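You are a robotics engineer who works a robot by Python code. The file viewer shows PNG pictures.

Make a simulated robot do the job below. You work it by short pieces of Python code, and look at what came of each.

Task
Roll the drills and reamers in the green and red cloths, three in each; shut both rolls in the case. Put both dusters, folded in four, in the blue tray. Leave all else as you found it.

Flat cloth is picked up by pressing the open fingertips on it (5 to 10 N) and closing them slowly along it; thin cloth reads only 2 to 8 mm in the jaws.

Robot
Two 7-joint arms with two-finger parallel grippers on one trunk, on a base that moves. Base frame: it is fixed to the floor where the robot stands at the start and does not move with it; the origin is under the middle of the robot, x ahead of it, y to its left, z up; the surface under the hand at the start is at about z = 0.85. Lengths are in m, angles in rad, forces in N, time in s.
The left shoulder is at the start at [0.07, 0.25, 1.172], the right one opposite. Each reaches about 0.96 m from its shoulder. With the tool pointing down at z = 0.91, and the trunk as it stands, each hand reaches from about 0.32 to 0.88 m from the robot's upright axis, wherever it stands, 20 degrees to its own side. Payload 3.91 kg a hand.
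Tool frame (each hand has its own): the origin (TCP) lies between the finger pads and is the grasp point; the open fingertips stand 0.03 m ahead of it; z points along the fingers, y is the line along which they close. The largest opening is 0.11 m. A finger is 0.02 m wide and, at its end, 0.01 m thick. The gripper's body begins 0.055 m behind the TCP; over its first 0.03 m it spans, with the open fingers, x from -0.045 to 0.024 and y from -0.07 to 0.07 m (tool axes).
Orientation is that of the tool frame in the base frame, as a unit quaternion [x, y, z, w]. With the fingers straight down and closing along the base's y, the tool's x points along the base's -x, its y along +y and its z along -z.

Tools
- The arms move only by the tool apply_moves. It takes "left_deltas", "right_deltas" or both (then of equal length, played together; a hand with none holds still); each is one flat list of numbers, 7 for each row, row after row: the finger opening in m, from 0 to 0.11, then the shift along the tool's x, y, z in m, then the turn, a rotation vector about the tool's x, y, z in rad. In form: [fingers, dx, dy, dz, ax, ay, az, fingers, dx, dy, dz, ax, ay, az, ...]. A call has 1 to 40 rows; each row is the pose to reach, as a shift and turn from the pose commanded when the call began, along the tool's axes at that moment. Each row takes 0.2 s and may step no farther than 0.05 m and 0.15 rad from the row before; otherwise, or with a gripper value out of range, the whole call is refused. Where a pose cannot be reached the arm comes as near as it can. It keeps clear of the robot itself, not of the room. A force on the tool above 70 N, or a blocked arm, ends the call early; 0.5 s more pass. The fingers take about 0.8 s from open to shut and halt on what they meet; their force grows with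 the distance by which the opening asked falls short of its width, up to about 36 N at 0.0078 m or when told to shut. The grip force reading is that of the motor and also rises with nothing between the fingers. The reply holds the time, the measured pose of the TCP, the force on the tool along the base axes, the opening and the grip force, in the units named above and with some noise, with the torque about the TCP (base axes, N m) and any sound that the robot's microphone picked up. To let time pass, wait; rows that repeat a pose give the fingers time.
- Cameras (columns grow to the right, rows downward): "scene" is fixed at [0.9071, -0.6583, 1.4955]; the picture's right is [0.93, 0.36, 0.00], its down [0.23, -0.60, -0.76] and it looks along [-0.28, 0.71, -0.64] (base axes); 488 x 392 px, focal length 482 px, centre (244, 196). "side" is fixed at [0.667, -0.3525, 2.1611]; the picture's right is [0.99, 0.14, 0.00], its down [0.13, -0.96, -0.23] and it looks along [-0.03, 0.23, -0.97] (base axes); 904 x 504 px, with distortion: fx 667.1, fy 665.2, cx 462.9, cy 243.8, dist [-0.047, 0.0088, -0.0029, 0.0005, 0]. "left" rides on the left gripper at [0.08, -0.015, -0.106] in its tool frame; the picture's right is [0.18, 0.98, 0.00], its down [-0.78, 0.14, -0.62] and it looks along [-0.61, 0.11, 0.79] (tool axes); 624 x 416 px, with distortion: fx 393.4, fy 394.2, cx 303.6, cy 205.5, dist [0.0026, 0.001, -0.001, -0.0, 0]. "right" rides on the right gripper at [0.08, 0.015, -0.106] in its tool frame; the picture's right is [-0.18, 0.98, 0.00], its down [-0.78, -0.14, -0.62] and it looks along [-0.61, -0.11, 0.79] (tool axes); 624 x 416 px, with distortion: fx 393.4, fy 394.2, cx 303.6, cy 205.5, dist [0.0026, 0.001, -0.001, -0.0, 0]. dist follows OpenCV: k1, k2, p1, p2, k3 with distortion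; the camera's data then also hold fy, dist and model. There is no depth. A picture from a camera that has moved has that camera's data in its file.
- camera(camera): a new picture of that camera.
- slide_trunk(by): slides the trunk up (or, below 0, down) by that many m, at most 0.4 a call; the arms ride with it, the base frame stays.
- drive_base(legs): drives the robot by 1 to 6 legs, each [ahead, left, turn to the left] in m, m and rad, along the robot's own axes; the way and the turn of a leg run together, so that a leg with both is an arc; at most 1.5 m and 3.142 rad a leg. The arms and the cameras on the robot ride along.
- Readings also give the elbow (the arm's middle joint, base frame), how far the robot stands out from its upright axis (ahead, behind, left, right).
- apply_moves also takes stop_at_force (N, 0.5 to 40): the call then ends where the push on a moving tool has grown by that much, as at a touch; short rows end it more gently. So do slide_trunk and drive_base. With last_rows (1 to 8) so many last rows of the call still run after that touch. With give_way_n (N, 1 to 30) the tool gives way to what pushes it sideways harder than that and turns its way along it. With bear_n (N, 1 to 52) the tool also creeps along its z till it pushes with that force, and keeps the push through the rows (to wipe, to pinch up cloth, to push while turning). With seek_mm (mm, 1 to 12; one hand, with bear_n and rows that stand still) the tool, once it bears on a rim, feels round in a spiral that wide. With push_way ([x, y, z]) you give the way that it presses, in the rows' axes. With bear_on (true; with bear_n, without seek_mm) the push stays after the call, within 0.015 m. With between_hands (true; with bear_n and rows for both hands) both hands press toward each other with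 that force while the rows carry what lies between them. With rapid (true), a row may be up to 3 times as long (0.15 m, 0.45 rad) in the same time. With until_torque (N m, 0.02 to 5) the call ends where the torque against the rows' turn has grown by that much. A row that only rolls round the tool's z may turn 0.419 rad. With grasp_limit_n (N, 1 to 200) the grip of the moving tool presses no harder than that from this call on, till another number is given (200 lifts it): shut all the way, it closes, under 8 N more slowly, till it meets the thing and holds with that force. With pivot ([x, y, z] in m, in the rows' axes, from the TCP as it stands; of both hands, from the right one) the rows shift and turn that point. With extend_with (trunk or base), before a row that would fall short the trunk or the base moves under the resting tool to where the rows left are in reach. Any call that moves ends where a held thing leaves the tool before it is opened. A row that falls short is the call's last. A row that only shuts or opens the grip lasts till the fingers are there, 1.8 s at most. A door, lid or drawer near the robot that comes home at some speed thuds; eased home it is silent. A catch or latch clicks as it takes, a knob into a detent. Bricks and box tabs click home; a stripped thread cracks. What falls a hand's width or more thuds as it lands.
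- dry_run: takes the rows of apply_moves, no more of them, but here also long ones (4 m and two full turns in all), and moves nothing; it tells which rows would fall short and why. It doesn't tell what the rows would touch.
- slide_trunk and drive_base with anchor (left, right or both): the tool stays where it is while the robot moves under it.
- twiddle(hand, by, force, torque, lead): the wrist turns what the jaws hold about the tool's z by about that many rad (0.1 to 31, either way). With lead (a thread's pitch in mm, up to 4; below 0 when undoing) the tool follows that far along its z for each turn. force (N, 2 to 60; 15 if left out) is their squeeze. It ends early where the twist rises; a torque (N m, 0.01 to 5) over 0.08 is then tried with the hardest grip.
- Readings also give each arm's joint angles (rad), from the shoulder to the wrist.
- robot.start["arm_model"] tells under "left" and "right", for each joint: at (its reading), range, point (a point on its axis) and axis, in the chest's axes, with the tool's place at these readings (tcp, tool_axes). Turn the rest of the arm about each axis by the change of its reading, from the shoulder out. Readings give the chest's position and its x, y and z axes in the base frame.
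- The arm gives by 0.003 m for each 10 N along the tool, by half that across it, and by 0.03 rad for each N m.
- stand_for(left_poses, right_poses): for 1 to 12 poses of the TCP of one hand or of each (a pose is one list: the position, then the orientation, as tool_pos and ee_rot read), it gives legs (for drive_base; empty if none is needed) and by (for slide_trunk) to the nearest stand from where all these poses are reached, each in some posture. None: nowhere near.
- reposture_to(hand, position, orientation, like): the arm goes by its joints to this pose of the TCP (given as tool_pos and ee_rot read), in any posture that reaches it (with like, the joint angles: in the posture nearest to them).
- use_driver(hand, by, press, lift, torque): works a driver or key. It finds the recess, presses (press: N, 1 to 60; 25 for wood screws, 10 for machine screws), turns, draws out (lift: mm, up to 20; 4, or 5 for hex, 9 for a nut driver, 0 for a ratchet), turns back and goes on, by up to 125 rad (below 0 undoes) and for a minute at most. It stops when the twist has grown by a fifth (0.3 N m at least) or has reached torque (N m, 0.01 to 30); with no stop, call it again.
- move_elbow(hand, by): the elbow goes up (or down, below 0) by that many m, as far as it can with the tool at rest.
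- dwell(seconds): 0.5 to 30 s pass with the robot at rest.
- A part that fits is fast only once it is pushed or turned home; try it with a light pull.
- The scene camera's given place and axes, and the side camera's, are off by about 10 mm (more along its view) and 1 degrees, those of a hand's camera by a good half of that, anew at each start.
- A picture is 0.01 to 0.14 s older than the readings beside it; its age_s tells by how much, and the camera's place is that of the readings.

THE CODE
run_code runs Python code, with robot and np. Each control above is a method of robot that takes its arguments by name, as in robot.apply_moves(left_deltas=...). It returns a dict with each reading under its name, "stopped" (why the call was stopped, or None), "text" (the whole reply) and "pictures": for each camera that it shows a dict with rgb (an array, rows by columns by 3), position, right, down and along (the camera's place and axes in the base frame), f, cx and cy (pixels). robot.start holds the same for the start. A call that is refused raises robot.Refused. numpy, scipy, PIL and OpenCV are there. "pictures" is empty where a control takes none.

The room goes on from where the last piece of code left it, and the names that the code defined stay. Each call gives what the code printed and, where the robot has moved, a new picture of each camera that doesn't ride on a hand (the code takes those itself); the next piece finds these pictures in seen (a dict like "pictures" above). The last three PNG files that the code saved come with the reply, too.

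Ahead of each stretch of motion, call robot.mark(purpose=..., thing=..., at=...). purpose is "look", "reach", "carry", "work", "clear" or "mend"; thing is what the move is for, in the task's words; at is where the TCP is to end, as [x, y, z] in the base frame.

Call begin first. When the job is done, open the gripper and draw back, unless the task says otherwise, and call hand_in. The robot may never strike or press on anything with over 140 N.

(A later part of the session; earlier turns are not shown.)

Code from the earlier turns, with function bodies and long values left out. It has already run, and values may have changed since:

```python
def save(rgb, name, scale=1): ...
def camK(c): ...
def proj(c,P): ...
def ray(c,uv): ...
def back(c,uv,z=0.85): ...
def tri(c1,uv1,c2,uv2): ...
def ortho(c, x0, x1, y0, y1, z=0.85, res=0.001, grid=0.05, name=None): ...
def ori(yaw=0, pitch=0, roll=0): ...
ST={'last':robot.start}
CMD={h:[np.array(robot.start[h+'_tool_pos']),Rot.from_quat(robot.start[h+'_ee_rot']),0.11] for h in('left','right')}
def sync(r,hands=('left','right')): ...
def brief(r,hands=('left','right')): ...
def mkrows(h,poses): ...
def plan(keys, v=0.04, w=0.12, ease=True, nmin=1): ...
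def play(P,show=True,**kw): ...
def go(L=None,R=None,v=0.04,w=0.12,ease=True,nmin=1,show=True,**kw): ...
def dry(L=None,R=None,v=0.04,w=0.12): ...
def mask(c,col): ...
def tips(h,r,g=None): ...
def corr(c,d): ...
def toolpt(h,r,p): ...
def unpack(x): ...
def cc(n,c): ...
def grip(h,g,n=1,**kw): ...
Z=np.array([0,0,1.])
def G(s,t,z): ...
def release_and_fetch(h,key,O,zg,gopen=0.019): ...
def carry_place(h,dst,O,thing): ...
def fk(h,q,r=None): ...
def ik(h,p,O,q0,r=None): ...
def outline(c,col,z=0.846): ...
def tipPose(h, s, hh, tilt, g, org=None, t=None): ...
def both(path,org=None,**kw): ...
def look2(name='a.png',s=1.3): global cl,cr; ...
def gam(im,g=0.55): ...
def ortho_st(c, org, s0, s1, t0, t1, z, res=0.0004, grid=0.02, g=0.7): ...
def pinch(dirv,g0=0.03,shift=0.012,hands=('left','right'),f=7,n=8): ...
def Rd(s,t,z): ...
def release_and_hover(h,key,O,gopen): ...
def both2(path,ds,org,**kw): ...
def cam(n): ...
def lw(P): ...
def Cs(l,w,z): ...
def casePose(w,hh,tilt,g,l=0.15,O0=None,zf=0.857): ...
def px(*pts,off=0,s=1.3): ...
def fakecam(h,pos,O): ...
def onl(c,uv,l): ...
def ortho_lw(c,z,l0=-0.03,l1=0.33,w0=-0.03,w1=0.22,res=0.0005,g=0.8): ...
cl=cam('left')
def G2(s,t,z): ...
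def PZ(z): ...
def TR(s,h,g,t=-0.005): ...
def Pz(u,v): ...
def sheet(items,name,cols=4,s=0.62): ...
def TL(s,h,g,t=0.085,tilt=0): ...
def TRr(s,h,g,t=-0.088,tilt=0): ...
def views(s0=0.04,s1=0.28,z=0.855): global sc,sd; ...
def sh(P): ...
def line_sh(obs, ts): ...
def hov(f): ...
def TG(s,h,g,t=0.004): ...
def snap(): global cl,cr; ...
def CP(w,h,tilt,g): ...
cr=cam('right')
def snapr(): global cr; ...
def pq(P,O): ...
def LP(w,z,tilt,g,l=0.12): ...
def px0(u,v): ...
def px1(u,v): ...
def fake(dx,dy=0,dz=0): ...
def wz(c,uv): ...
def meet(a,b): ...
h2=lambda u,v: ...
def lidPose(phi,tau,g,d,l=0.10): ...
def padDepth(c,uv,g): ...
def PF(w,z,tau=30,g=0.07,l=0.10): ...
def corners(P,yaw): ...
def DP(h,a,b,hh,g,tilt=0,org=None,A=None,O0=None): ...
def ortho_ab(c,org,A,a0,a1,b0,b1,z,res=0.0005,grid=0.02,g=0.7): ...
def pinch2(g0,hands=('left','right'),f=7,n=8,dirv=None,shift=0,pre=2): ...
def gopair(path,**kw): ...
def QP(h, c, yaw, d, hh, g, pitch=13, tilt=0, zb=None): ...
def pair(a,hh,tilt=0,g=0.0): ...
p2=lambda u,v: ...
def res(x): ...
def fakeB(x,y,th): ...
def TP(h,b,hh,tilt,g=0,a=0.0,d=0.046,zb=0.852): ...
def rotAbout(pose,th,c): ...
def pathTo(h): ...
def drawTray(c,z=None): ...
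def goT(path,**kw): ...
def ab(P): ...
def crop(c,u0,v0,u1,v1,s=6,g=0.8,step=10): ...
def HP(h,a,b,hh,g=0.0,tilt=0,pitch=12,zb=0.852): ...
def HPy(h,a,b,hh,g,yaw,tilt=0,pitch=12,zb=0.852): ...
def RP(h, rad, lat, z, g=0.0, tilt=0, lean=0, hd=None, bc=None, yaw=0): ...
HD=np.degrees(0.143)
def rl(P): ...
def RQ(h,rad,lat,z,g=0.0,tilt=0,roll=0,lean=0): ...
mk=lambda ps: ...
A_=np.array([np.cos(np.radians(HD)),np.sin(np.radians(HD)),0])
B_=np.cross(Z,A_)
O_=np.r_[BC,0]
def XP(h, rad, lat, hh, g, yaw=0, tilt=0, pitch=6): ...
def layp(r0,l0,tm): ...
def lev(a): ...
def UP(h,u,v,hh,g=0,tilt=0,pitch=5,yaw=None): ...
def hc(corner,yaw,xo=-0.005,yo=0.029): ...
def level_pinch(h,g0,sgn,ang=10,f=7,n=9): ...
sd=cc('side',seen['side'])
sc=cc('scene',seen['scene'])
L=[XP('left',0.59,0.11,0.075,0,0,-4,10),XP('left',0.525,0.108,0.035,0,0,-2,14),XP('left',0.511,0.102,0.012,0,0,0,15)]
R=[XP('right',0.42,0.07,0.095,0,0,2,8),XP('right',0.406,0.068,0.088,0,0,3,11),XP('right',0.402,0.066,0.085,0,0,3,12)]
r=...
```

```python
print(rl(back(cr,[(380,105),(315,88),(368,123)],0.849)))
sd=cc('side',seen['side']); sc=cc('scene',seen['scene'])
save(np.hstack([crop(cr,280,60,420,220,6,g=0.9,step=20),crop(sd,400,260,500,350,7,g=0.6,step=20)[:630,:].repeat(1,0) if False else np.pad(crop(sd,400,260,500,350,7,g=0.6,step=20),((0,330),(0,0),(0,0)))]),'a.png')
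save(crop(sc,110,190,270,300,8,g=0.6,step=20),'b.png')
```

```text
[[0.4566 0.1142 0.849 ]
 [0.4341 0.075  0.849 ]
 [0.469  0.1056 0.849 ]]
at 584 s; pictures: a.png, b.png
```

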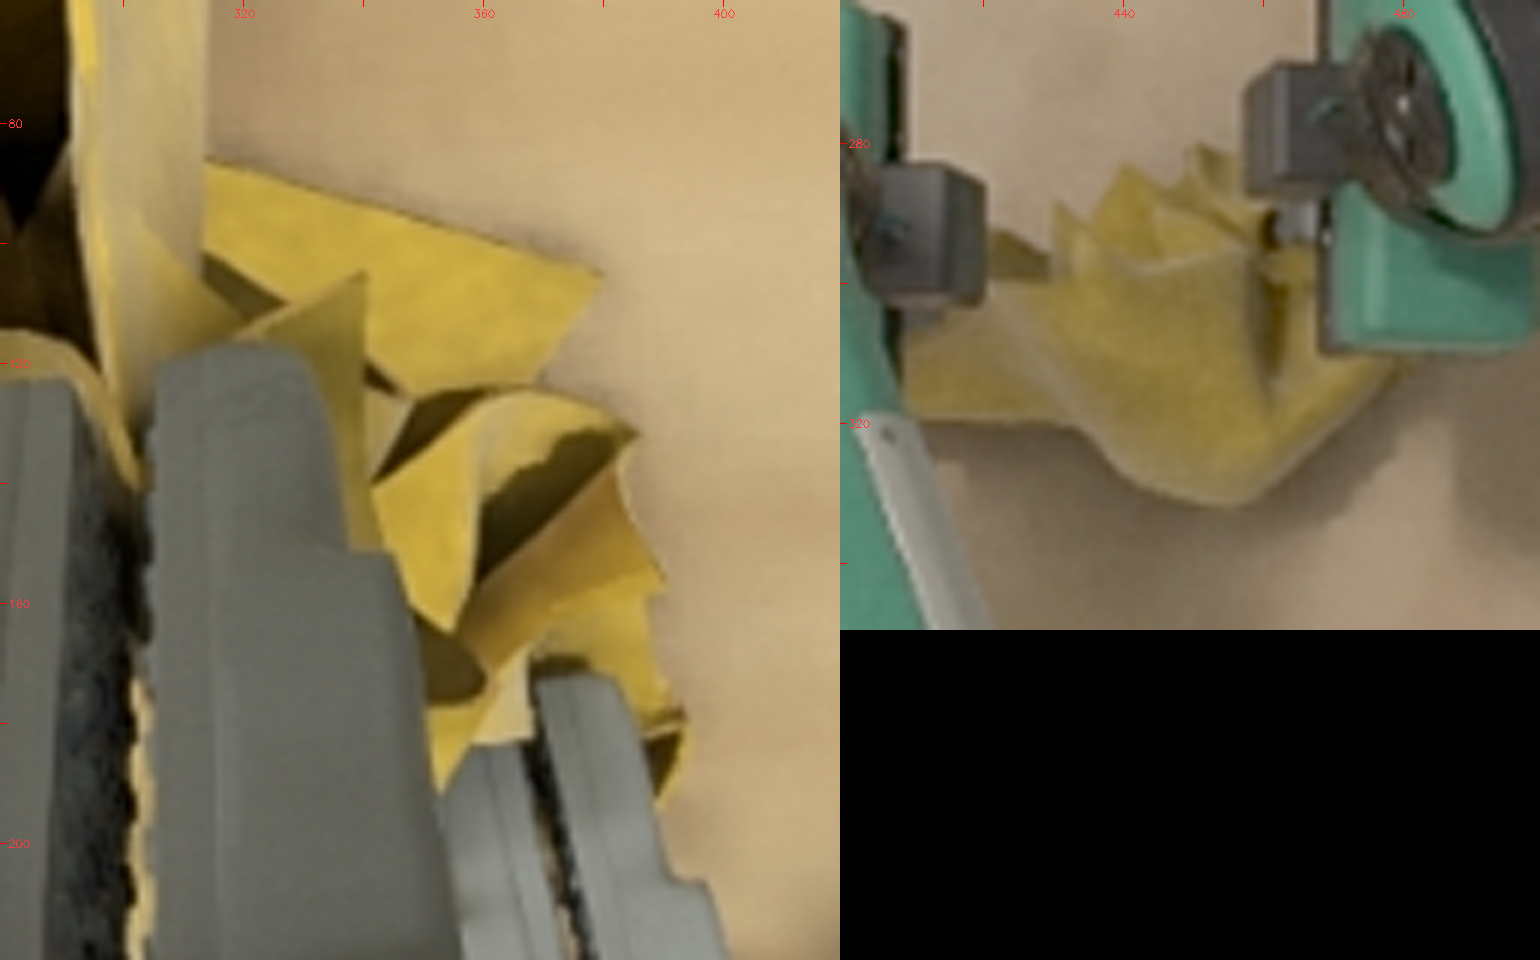

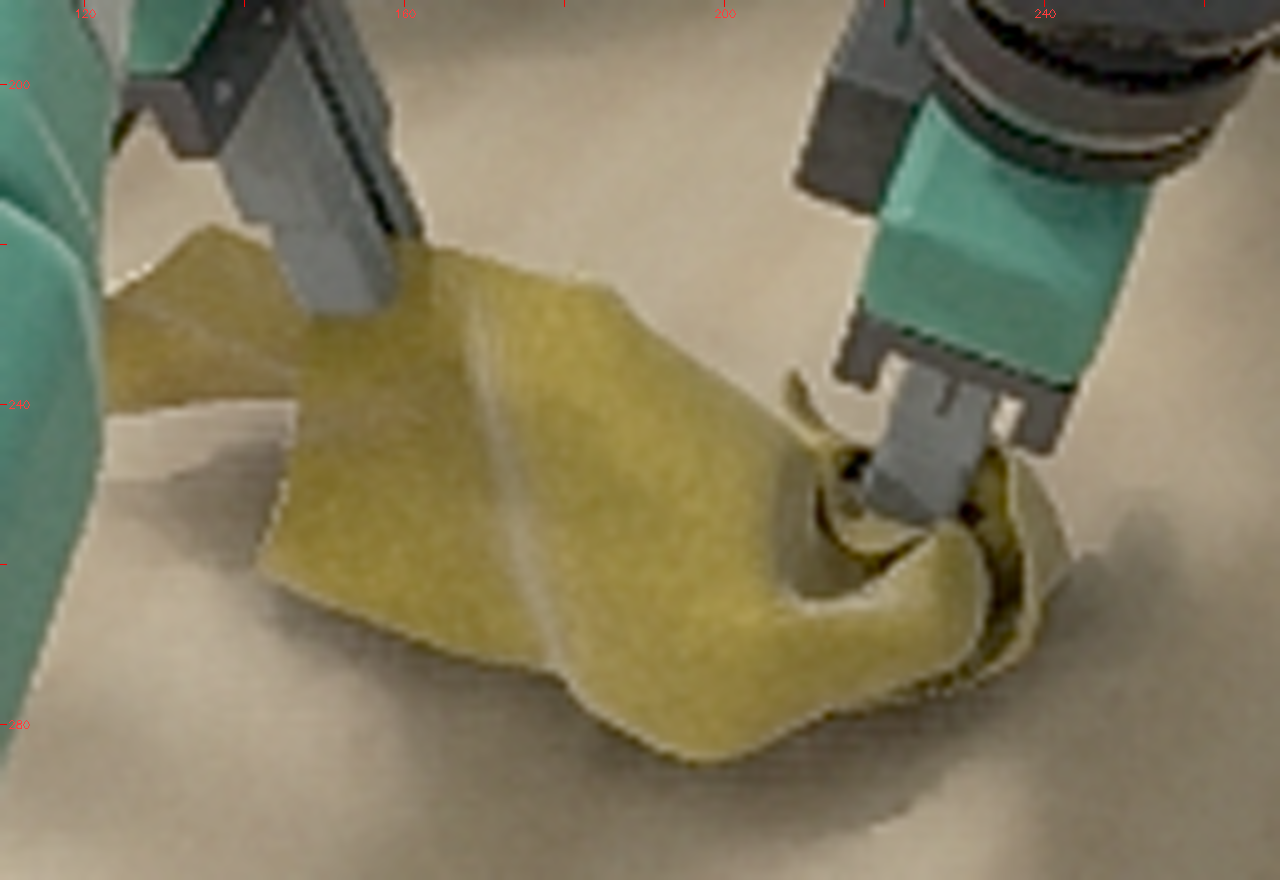

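```python
L=[XP('left',0.497,0.095,0.026,0,0,0,18),XP('left',0.476,0.085,0.012,0,0,0,20)]
r=dry(L=L)
if 'every row' in r['text']:
    robot.mark(purpose='mend',thing='yellow duster',at=L[-1][0].round(3).tolist())
    r=go(L=L,v=0.015)
    r=play({'left':[tuple(CMD['left'])]*4},bear_n=11,bear_on=True)
    look2('a.png')
```

```text
2 rows: every row is in reach
t=585.1 stopped=None
 left pos=[0.6361, -0.1514, 0.8898] F=[0.2, -0.2, 0.0] open=0.0022 gf=35.8 q=[1.42, 0.52, -1.67, 1.79, 1.73, -1.53, -1.88]
 left joints allow a turn about the tool's z of: [1.047, -5.236]
t=586.2 stopped=None
 left pos=[0.633, -0.1522, 0.8804] F=[1.6, 1.2, 10.6] open=0.0022 gf=36.1 q=[1.4, 0.52, -1.68, 1.79, 1.71, -1.52, -1.87]
 left joints allow a turn about the tool's z of: [1.047, -5.236]
at 586 s; pictures: scene, side, a.png
```

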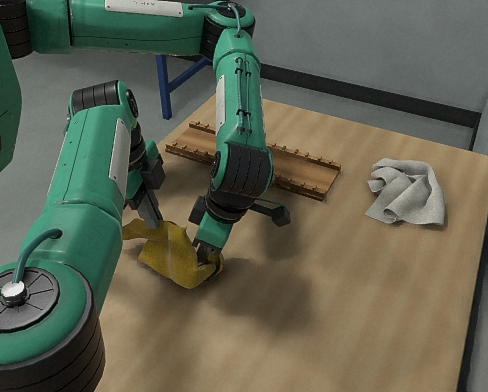

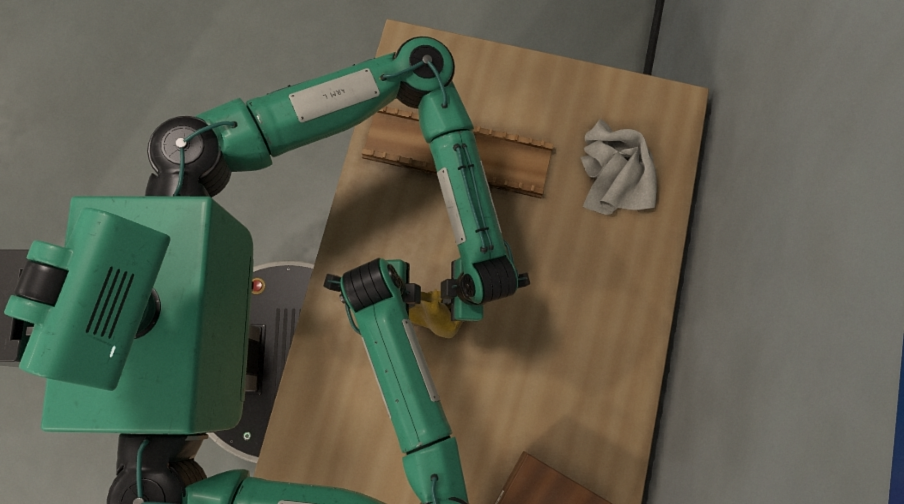

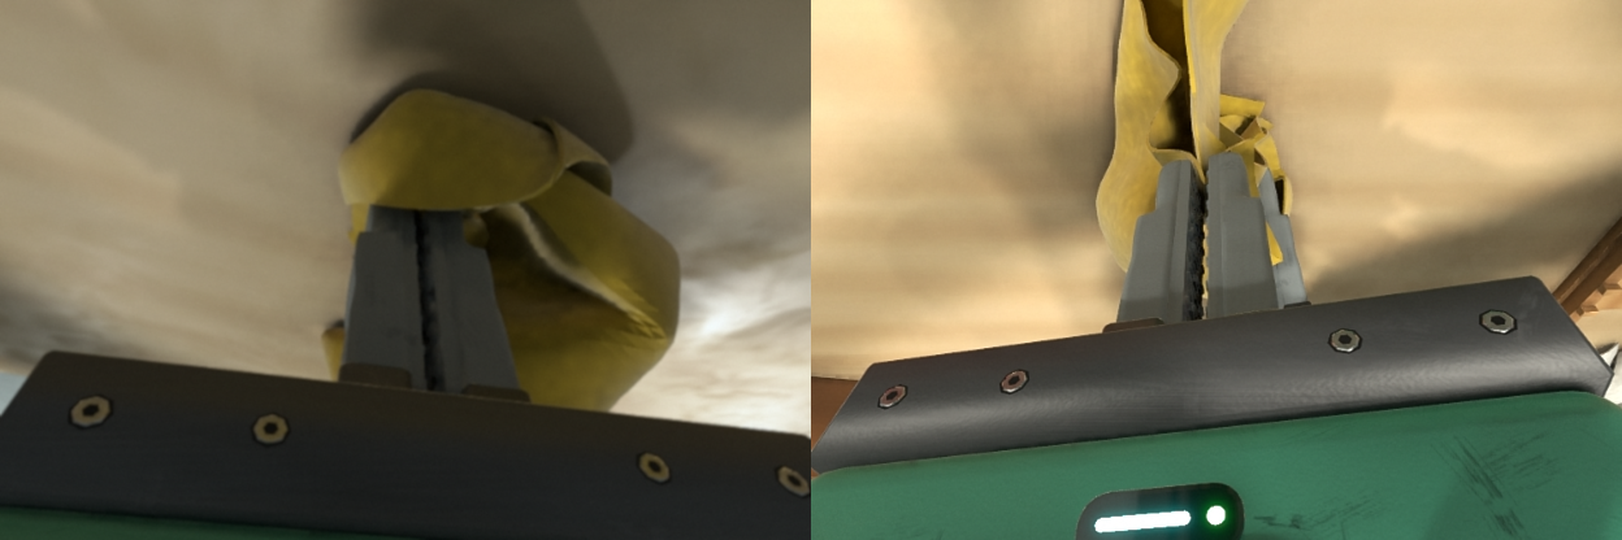

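```python
R=[XP('right',0.375,0.035,0.185,0,0,6,14)]
r=dry(R=R)
robot.mark(purpose='mend',thing='yellow duster',at=R[-1][0].round(3).tolist())
r=go(R=R,v=0.006,ease=False,stop_at_force=2.0); brief(r,['left'])
print(rl(CMD['right'][0]+CMD['right'][1].apply([0,0,0.03])),rl(np.array(r['left_tool_pos'])+CMD['left'][1].apply([0,0,0.03])))
look2('a.png')
sc=cc('scene',robot.camera(camera='scene')['pictures']['scene']); save(crop(sc,90,140,270,300,6,g=0.6,step=20),'b.png')
```

```text
4 rows: every row is in reach
t=588.8 stopped=stopped in row 9 (right hand): the force on the tool changed by as much as was asked; the commanded pose now lies on the row's line, as far along as the tool got
 right pos=[0.5418, -0.1981, 1.0015] F=[0.4, 0.1, -1.3] open=0.0037 gf=36.4 q=[1.59, 0.2, -1.57, 2.18, -1.78, 1.58, -1.16]
 right joints allow a turn about the tool's z of: [4.189, -1.745] | stopped in row 9 (right hand): the force on the tool changed by as much as was asked; the commanded pose now lies on the row's line, as far along as the tool got
t=588.8 stopped=stopped in row 9 (right hand): the force on the tool changed by as much as was asked; the commanded pose now lies on the row's line, as far along as the tool got
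 left pos=[0.6327, -0.1525, 0.8799] F=[0.5, 1.0, 9.9] open=0.0022 gf=36.0 q=[1.4, 0.52, -1.68, 1.79, 1.71, -1.52, -1.88]
 right joints allow a turn about the tool's z of: [4.189, -1.745] | stopped in row 9 (right hand): the force on the tool changed by as much as was asked; the commanded pose now lies on the row's line, as far along as the tool got
[[0.3917 0.0543 0.9723]] [[0.4715 0.0845 0.8517]]
at 589 s; pictures: scene, side, a.png, b.png
```

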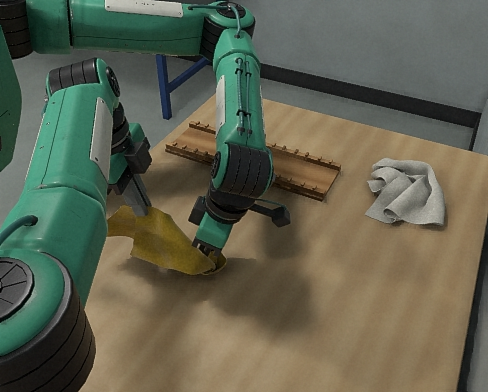

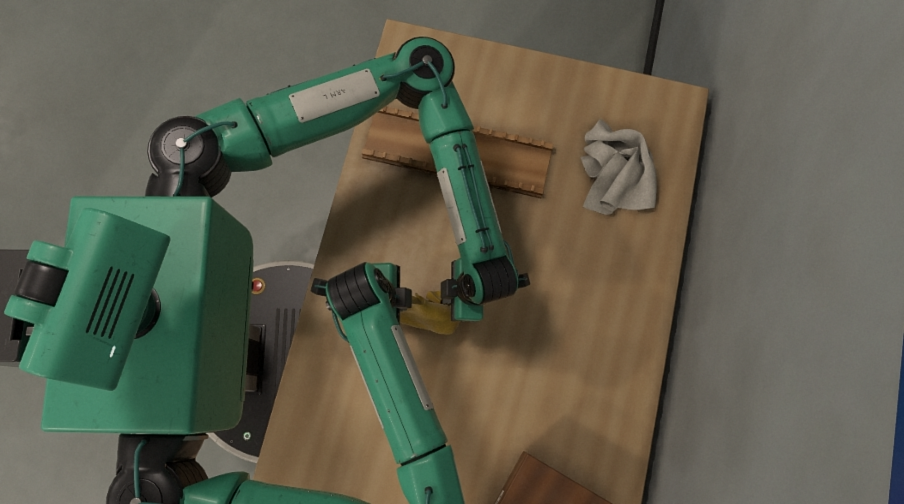

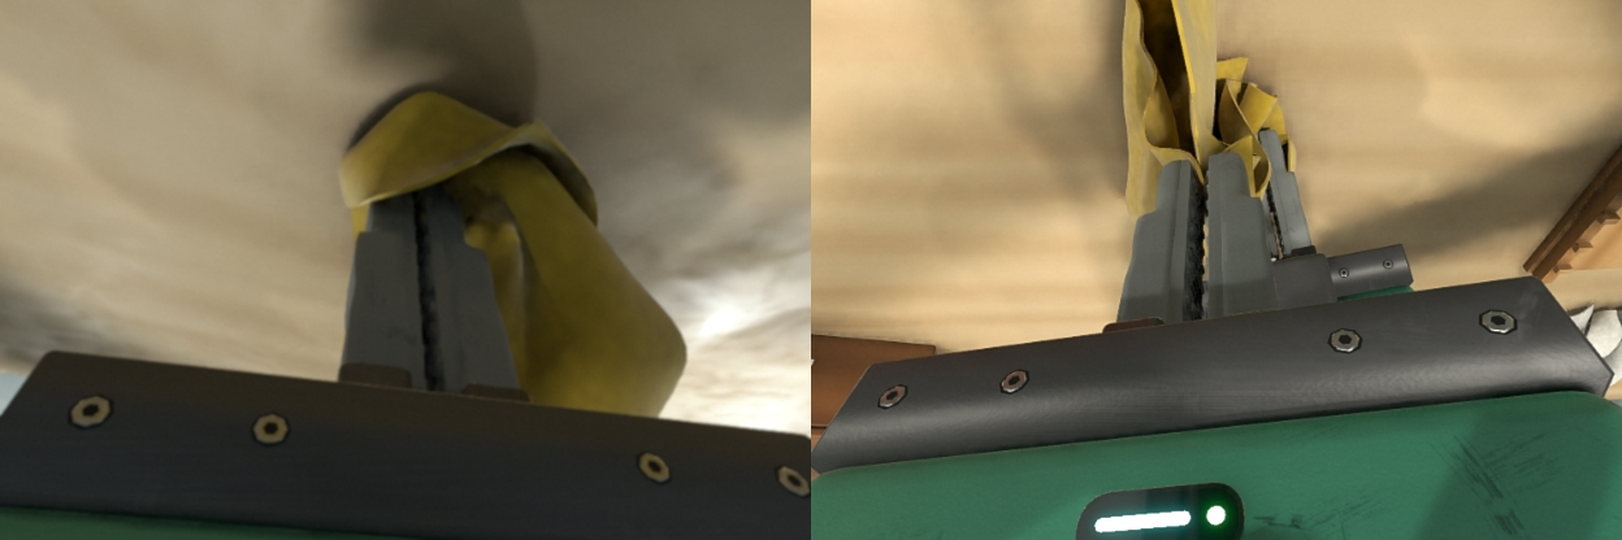

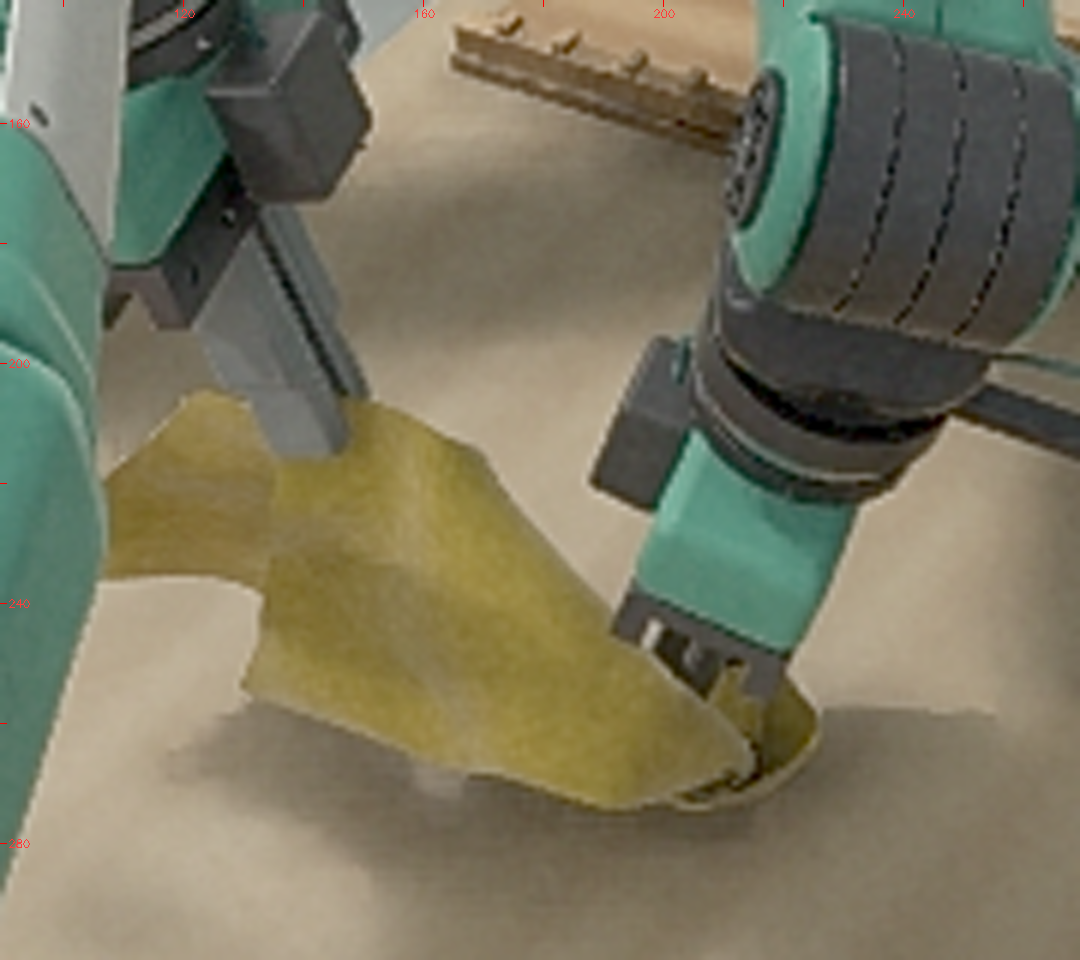

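```python
robot.mark(purpose='mend',thing='yellow duster',at=XP('right',0.372,0.047,0.15,0)[0].round(3).tolist())
r=grip('right',0,2,grasp_limit_n=2.0)
p0,O0_,_=CMD['right']; dv=(-0.08*A_-0.03*B_+0.12*Z); dv/=np.linalg.norm(dv)
r=play({'right':[(p0+dv*0.004*i,O0_,0) for i in range(1,5)]},stop_at_force=7); brief(r,['left'])
look2('a.png')
```

```text
t=589.8 stopped=None
 right pos=[0.5417, -0.1971, 1.0019] F=[0.1, 0.2, -0.1] open=0.0046 gf=4.1 q=[1.59, 0.2, -1.57, 2.17, -1.78, 1.58, -1.16]
 right joints allow a turn about the tool's z of: [4.189, -1.745]
t=591.4 stopped=None
 right pos=[0.5342, -0.2026, 1.0147] F=[0.6, 0.1, -1.1] open=0.0046 gf=4.5 q=[1.61, 0.2, -1.54, 2.2, -1.75, 1.6, -1.14]
 right joints allow a turn about the tool's z of: [4.189, -1.745]
t=591.4 stopped=None
 left pos=[0.6326, -0.1527, 0.8796] F=[0.4, 1.7, 11.7] open=0.0022 gf=36.2 q=[1.4, 0.52, -1.68, 1.79, 1.71, -1.52, -1.88]
 right joints allow a turn about the tool's z of: [4.189, -1.745]
at 592 s; pictures: scene, side, a.png
```

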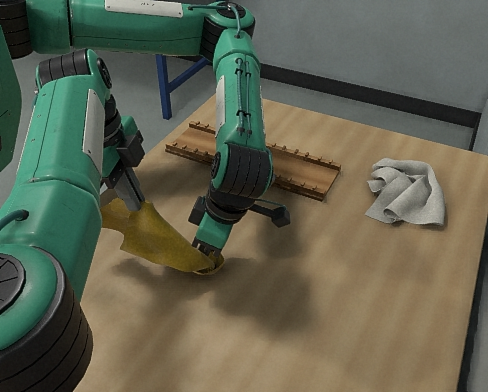

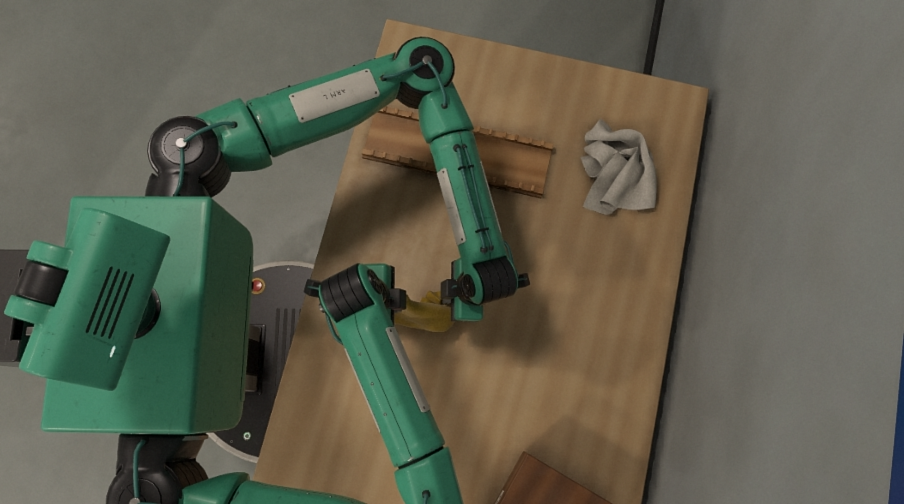

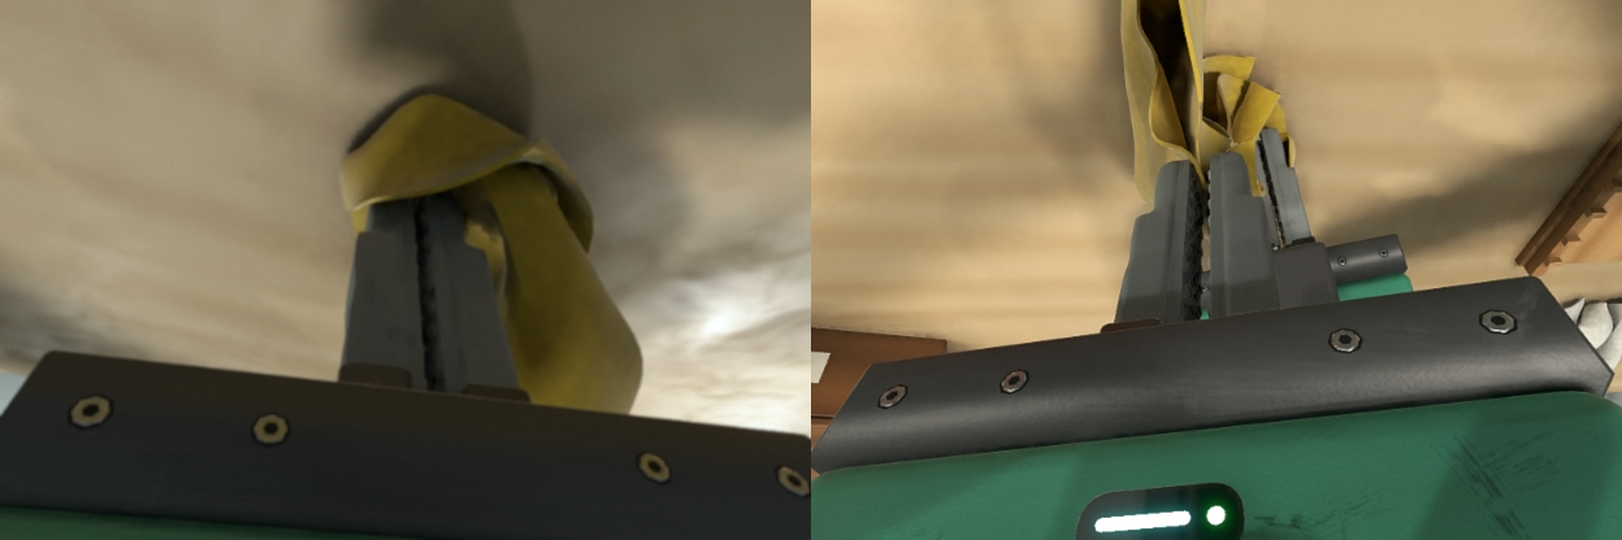

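```python
robot.mark(purpose='mend',thing='yellow duster',at=(CMD['right'][0]+dv*0.02).round(3).tolist())
p0,O0_,_=CMD['right']
r=play({'right':[(p0+dv*0.004*i,O0_,0) for i in range(1,6)]},stop_at_force=6)
look2('a.png')
sc=cc('scene',robot.camera(camera='scene')['pictures']['scene']); save(np.hstack([crop(sc,80,130,240,290,5,g=0.6,step=20),crop(cr,230,20,390,180,5,g=0.9,step=20)]),'b.png')
```

```text
t=593.3 stopped=stopped in row 5 (right hand): the held thing left the tool; the commanded pose is now the measured one
 right pos=[0.5237, -0.2082, 1.0312] F=[-0.1, 0.2, 0.1] open=0.0000 gf=24.3 q=[1.63, 0.2, -1.51, 2.23, -1.71, 1.62, -1.12]
 right joints allow a turn about the tool's z of: [4.189, -1.745] | stopped in row 5 (right hand): the held thing left the tool; the commanded pose is now the measured one
at 593 s; pictures: scene, side, a.png, b.png
```

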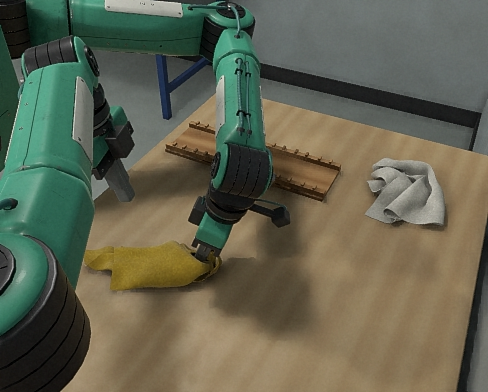

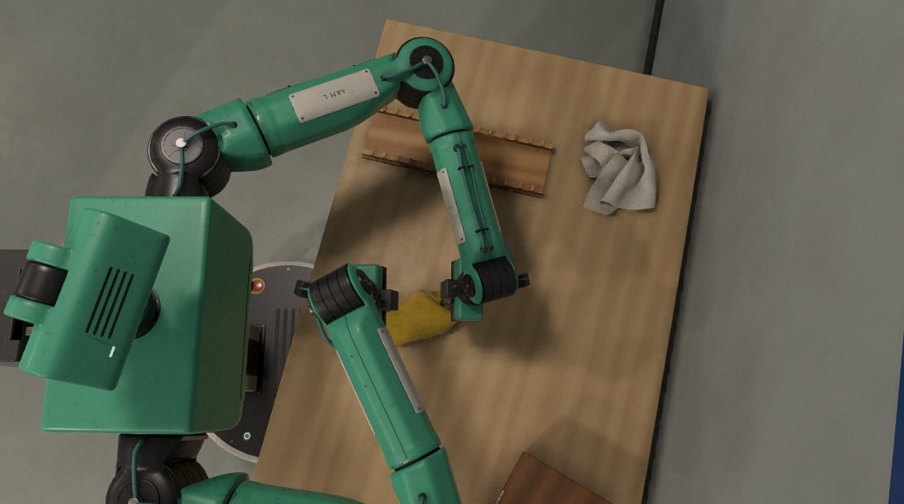

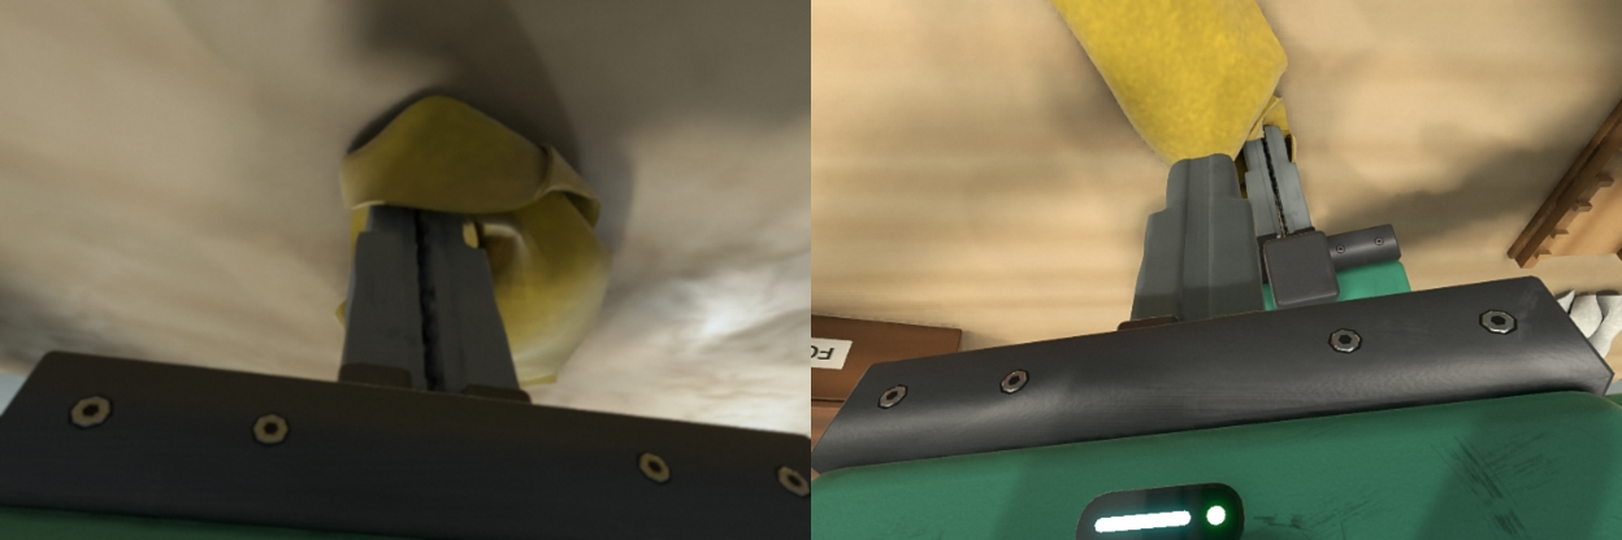

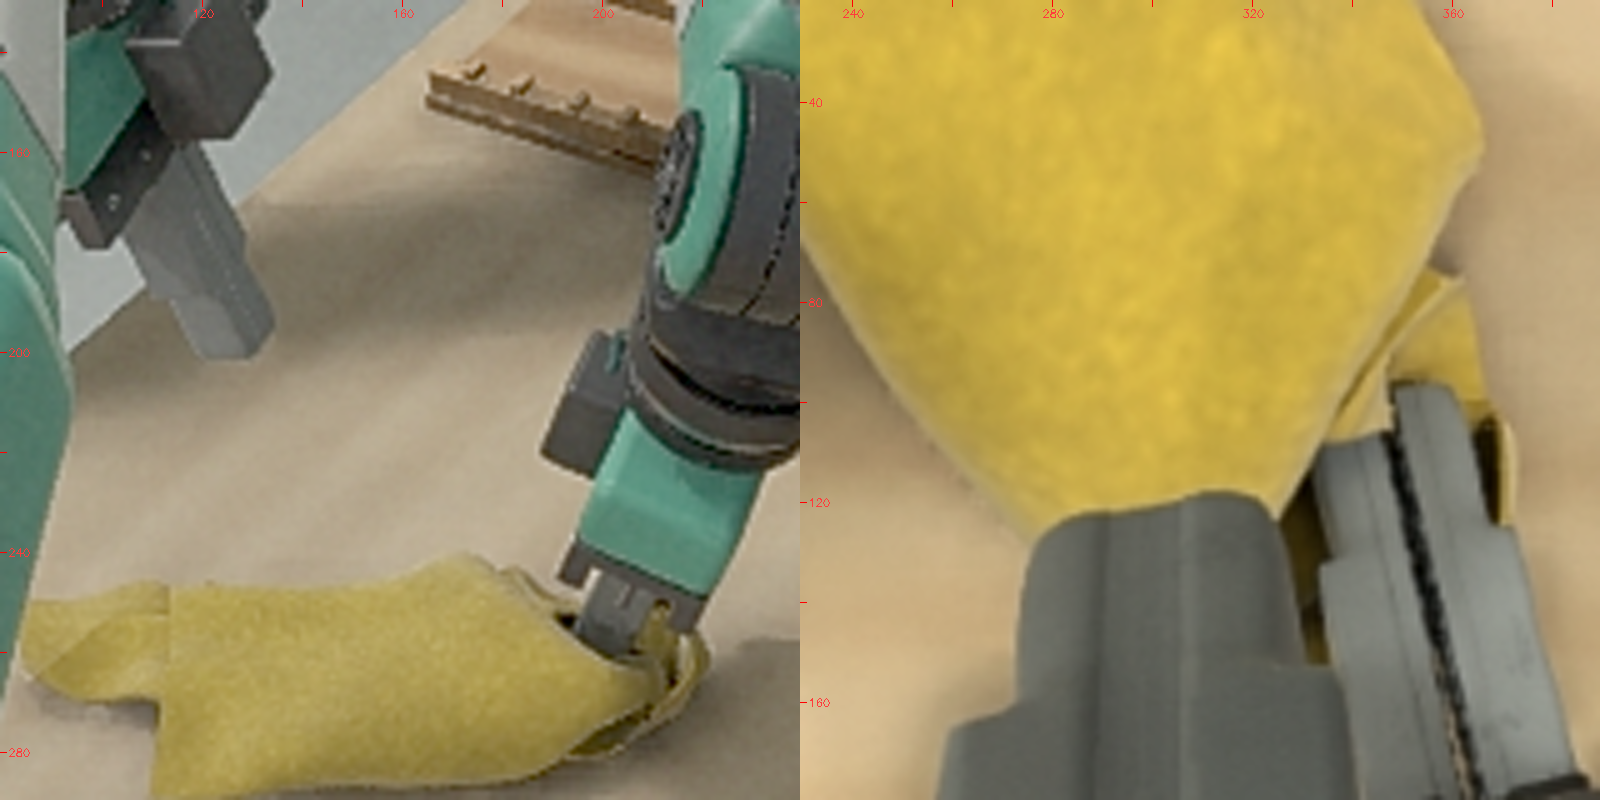

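```python
print([l for l in ST['last']['text'].split('\n') if l.startswith('trunk')])
def AP(rad,lat,z,yaw,pitch,g,roll=0):
    O=ori(HD+yaw,pitch,roll); tip=O_+rad*A_+lat*B_+Z*z
    return (tip-O.apply([0,0,0.03]),O,g)
L=[XP('left',0.5,0.1,0.06,0,5,0,14),AP(0.55,0.12,1.12,-135,8,0),AP(0.58,0.12,1.36,-90,15,0)]
R=[XP('right',0.37,-0.01,0.17,0.01,-10,6,10),AP(0.44,-0.1,1.09,-65,-30,0.03),AP(0.53,-0.08,1.11,-105,-80,0.05)]
r=dry(L=L,R=R)
```

```text
['trunk travel left (down, up): [-0.617, 0.323]']
24 rows: every row is in reach
at 593 s; pictures: scene, side
```

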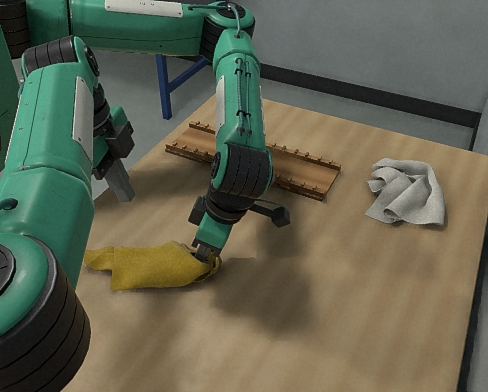

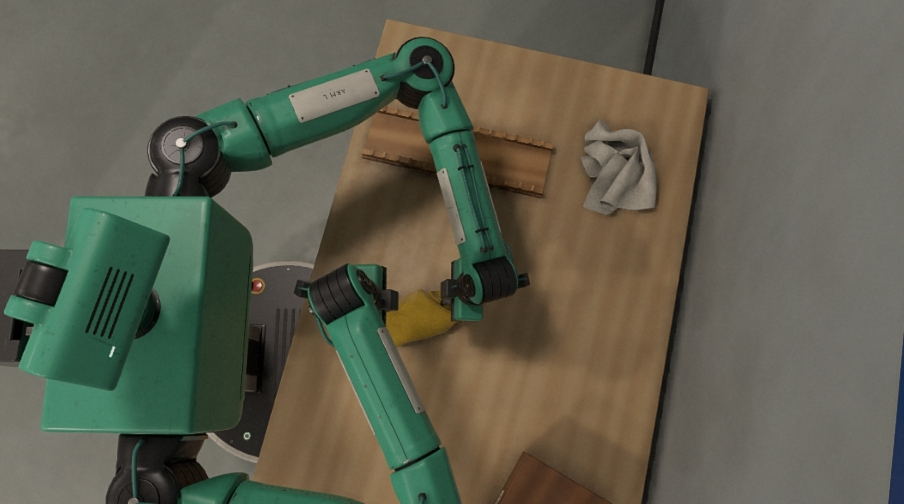

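```python
robot.mark(purpose='mend',thing='yellow duster',at=L[-1][0].round(3).tolist())
r=go(L=L[:2],R=R[:2],v=[0.025,0.04],w=0.14,grasp_limit_n=200); print(r['left_elbow'],r['right_elbow'])
if r['right_elbow'][2]>1.05 and not r['stopped']:
    r=go(L=L[2:],R=R[2:],v=0.04,w=0.14); print(r['left_elbow'],r['right_elbow'])
look2('a.png')
```

```text
t=596.8 stopped=None
 left pos=[0.6975, -0.1042, 1.1445] F=[0.0, -0.3, -0.6] open=0.0022 gf=35.6 q=[1.81, 0.62, -1.49, 1.73, 1.94, -1.7, -1.19]
 right pos=[0.6258, -0.3534, 1.1156] F=[-0.6, -0.8, 0.8] open=0.0304 gf=0.1 q=[1.5, 0.82, -1.2, 2.08, -1.11, 1.48, -0.7]
 left joints allow a turn about the tool's z of: [1.745, -4.712] | right joints allow a turn about the tool's z of: [4.363, -2.443]
[0.4978, 0.213, 1.2641] [0.5959, -0.7779, 1.17]
t=600.0 stopped=None
 left pos=[0.7243, -0.0948, 1.3835] F=[0.1, -0.2, -0.5] open=0.0022 gf=36.4 q=[2.14, 0.5, -1.43, 1.29, 2.15, -1.87, -0.56]
 right pos=[0.7001, -0.3383, 1.1145] F=[-0.8, -1.3, 1.1] open=0.0484 gf=0.0 q=[1.04, 1.04, -1.03, 2.15, -1.08, 0.47, -0.68]
 left joints allow a turn about the tool's z of: [2.443, -4.014] | right joints allow a turn about the tool's z of: [5.585, -2.443]
[0.478, 0.169, 1.3802] [0.5079, -0.8491, 1.0809]
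at 601 s; pictures: scene, side, a.png
```

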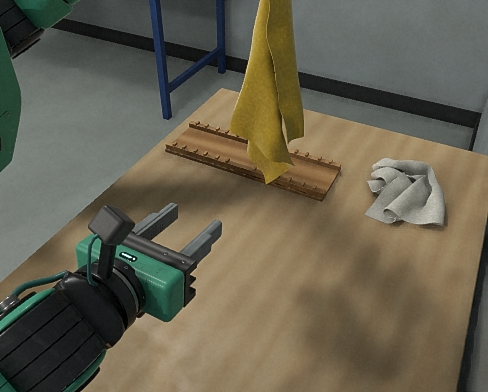

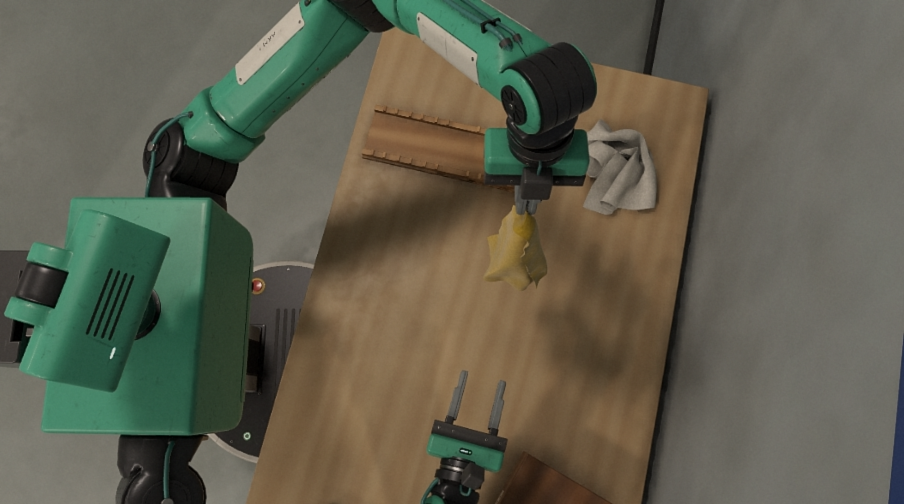

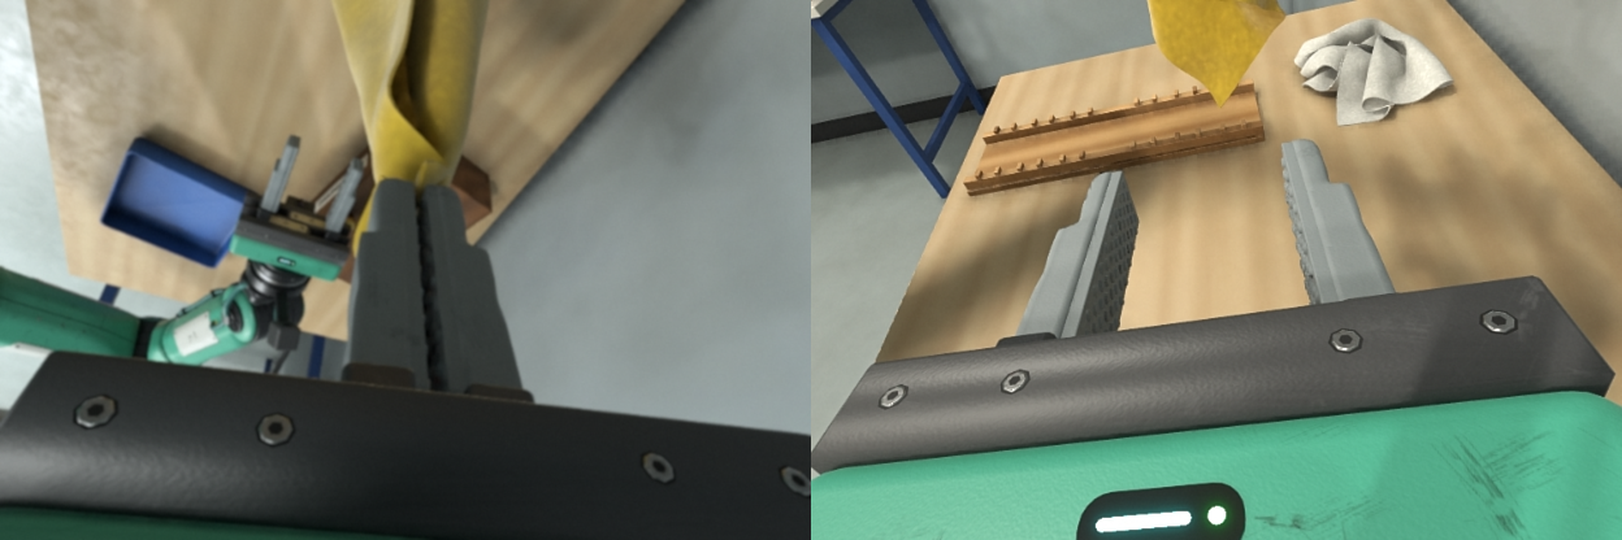

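```python
sd=cc('side',robot.camera(camera='side')['pictures']['side']); sc=cc('scene',robot.camera(camera='scene')['pictures']['scene'])
look2('c.png')
save(np.hstack([crop(sc,215,0,325,195,5,g=0.6,step=10),np.pad(crop(sd,470,195,570,300,8,g=0.6,step=10),((0,135),(0,0),(0,0)))]),'a.png')
save(crop(cr,230,0,400,100,7,g=0.8,step=10),'b.png')
```

```text
at 601 s; pictures: c.png, a.png, b.png
```

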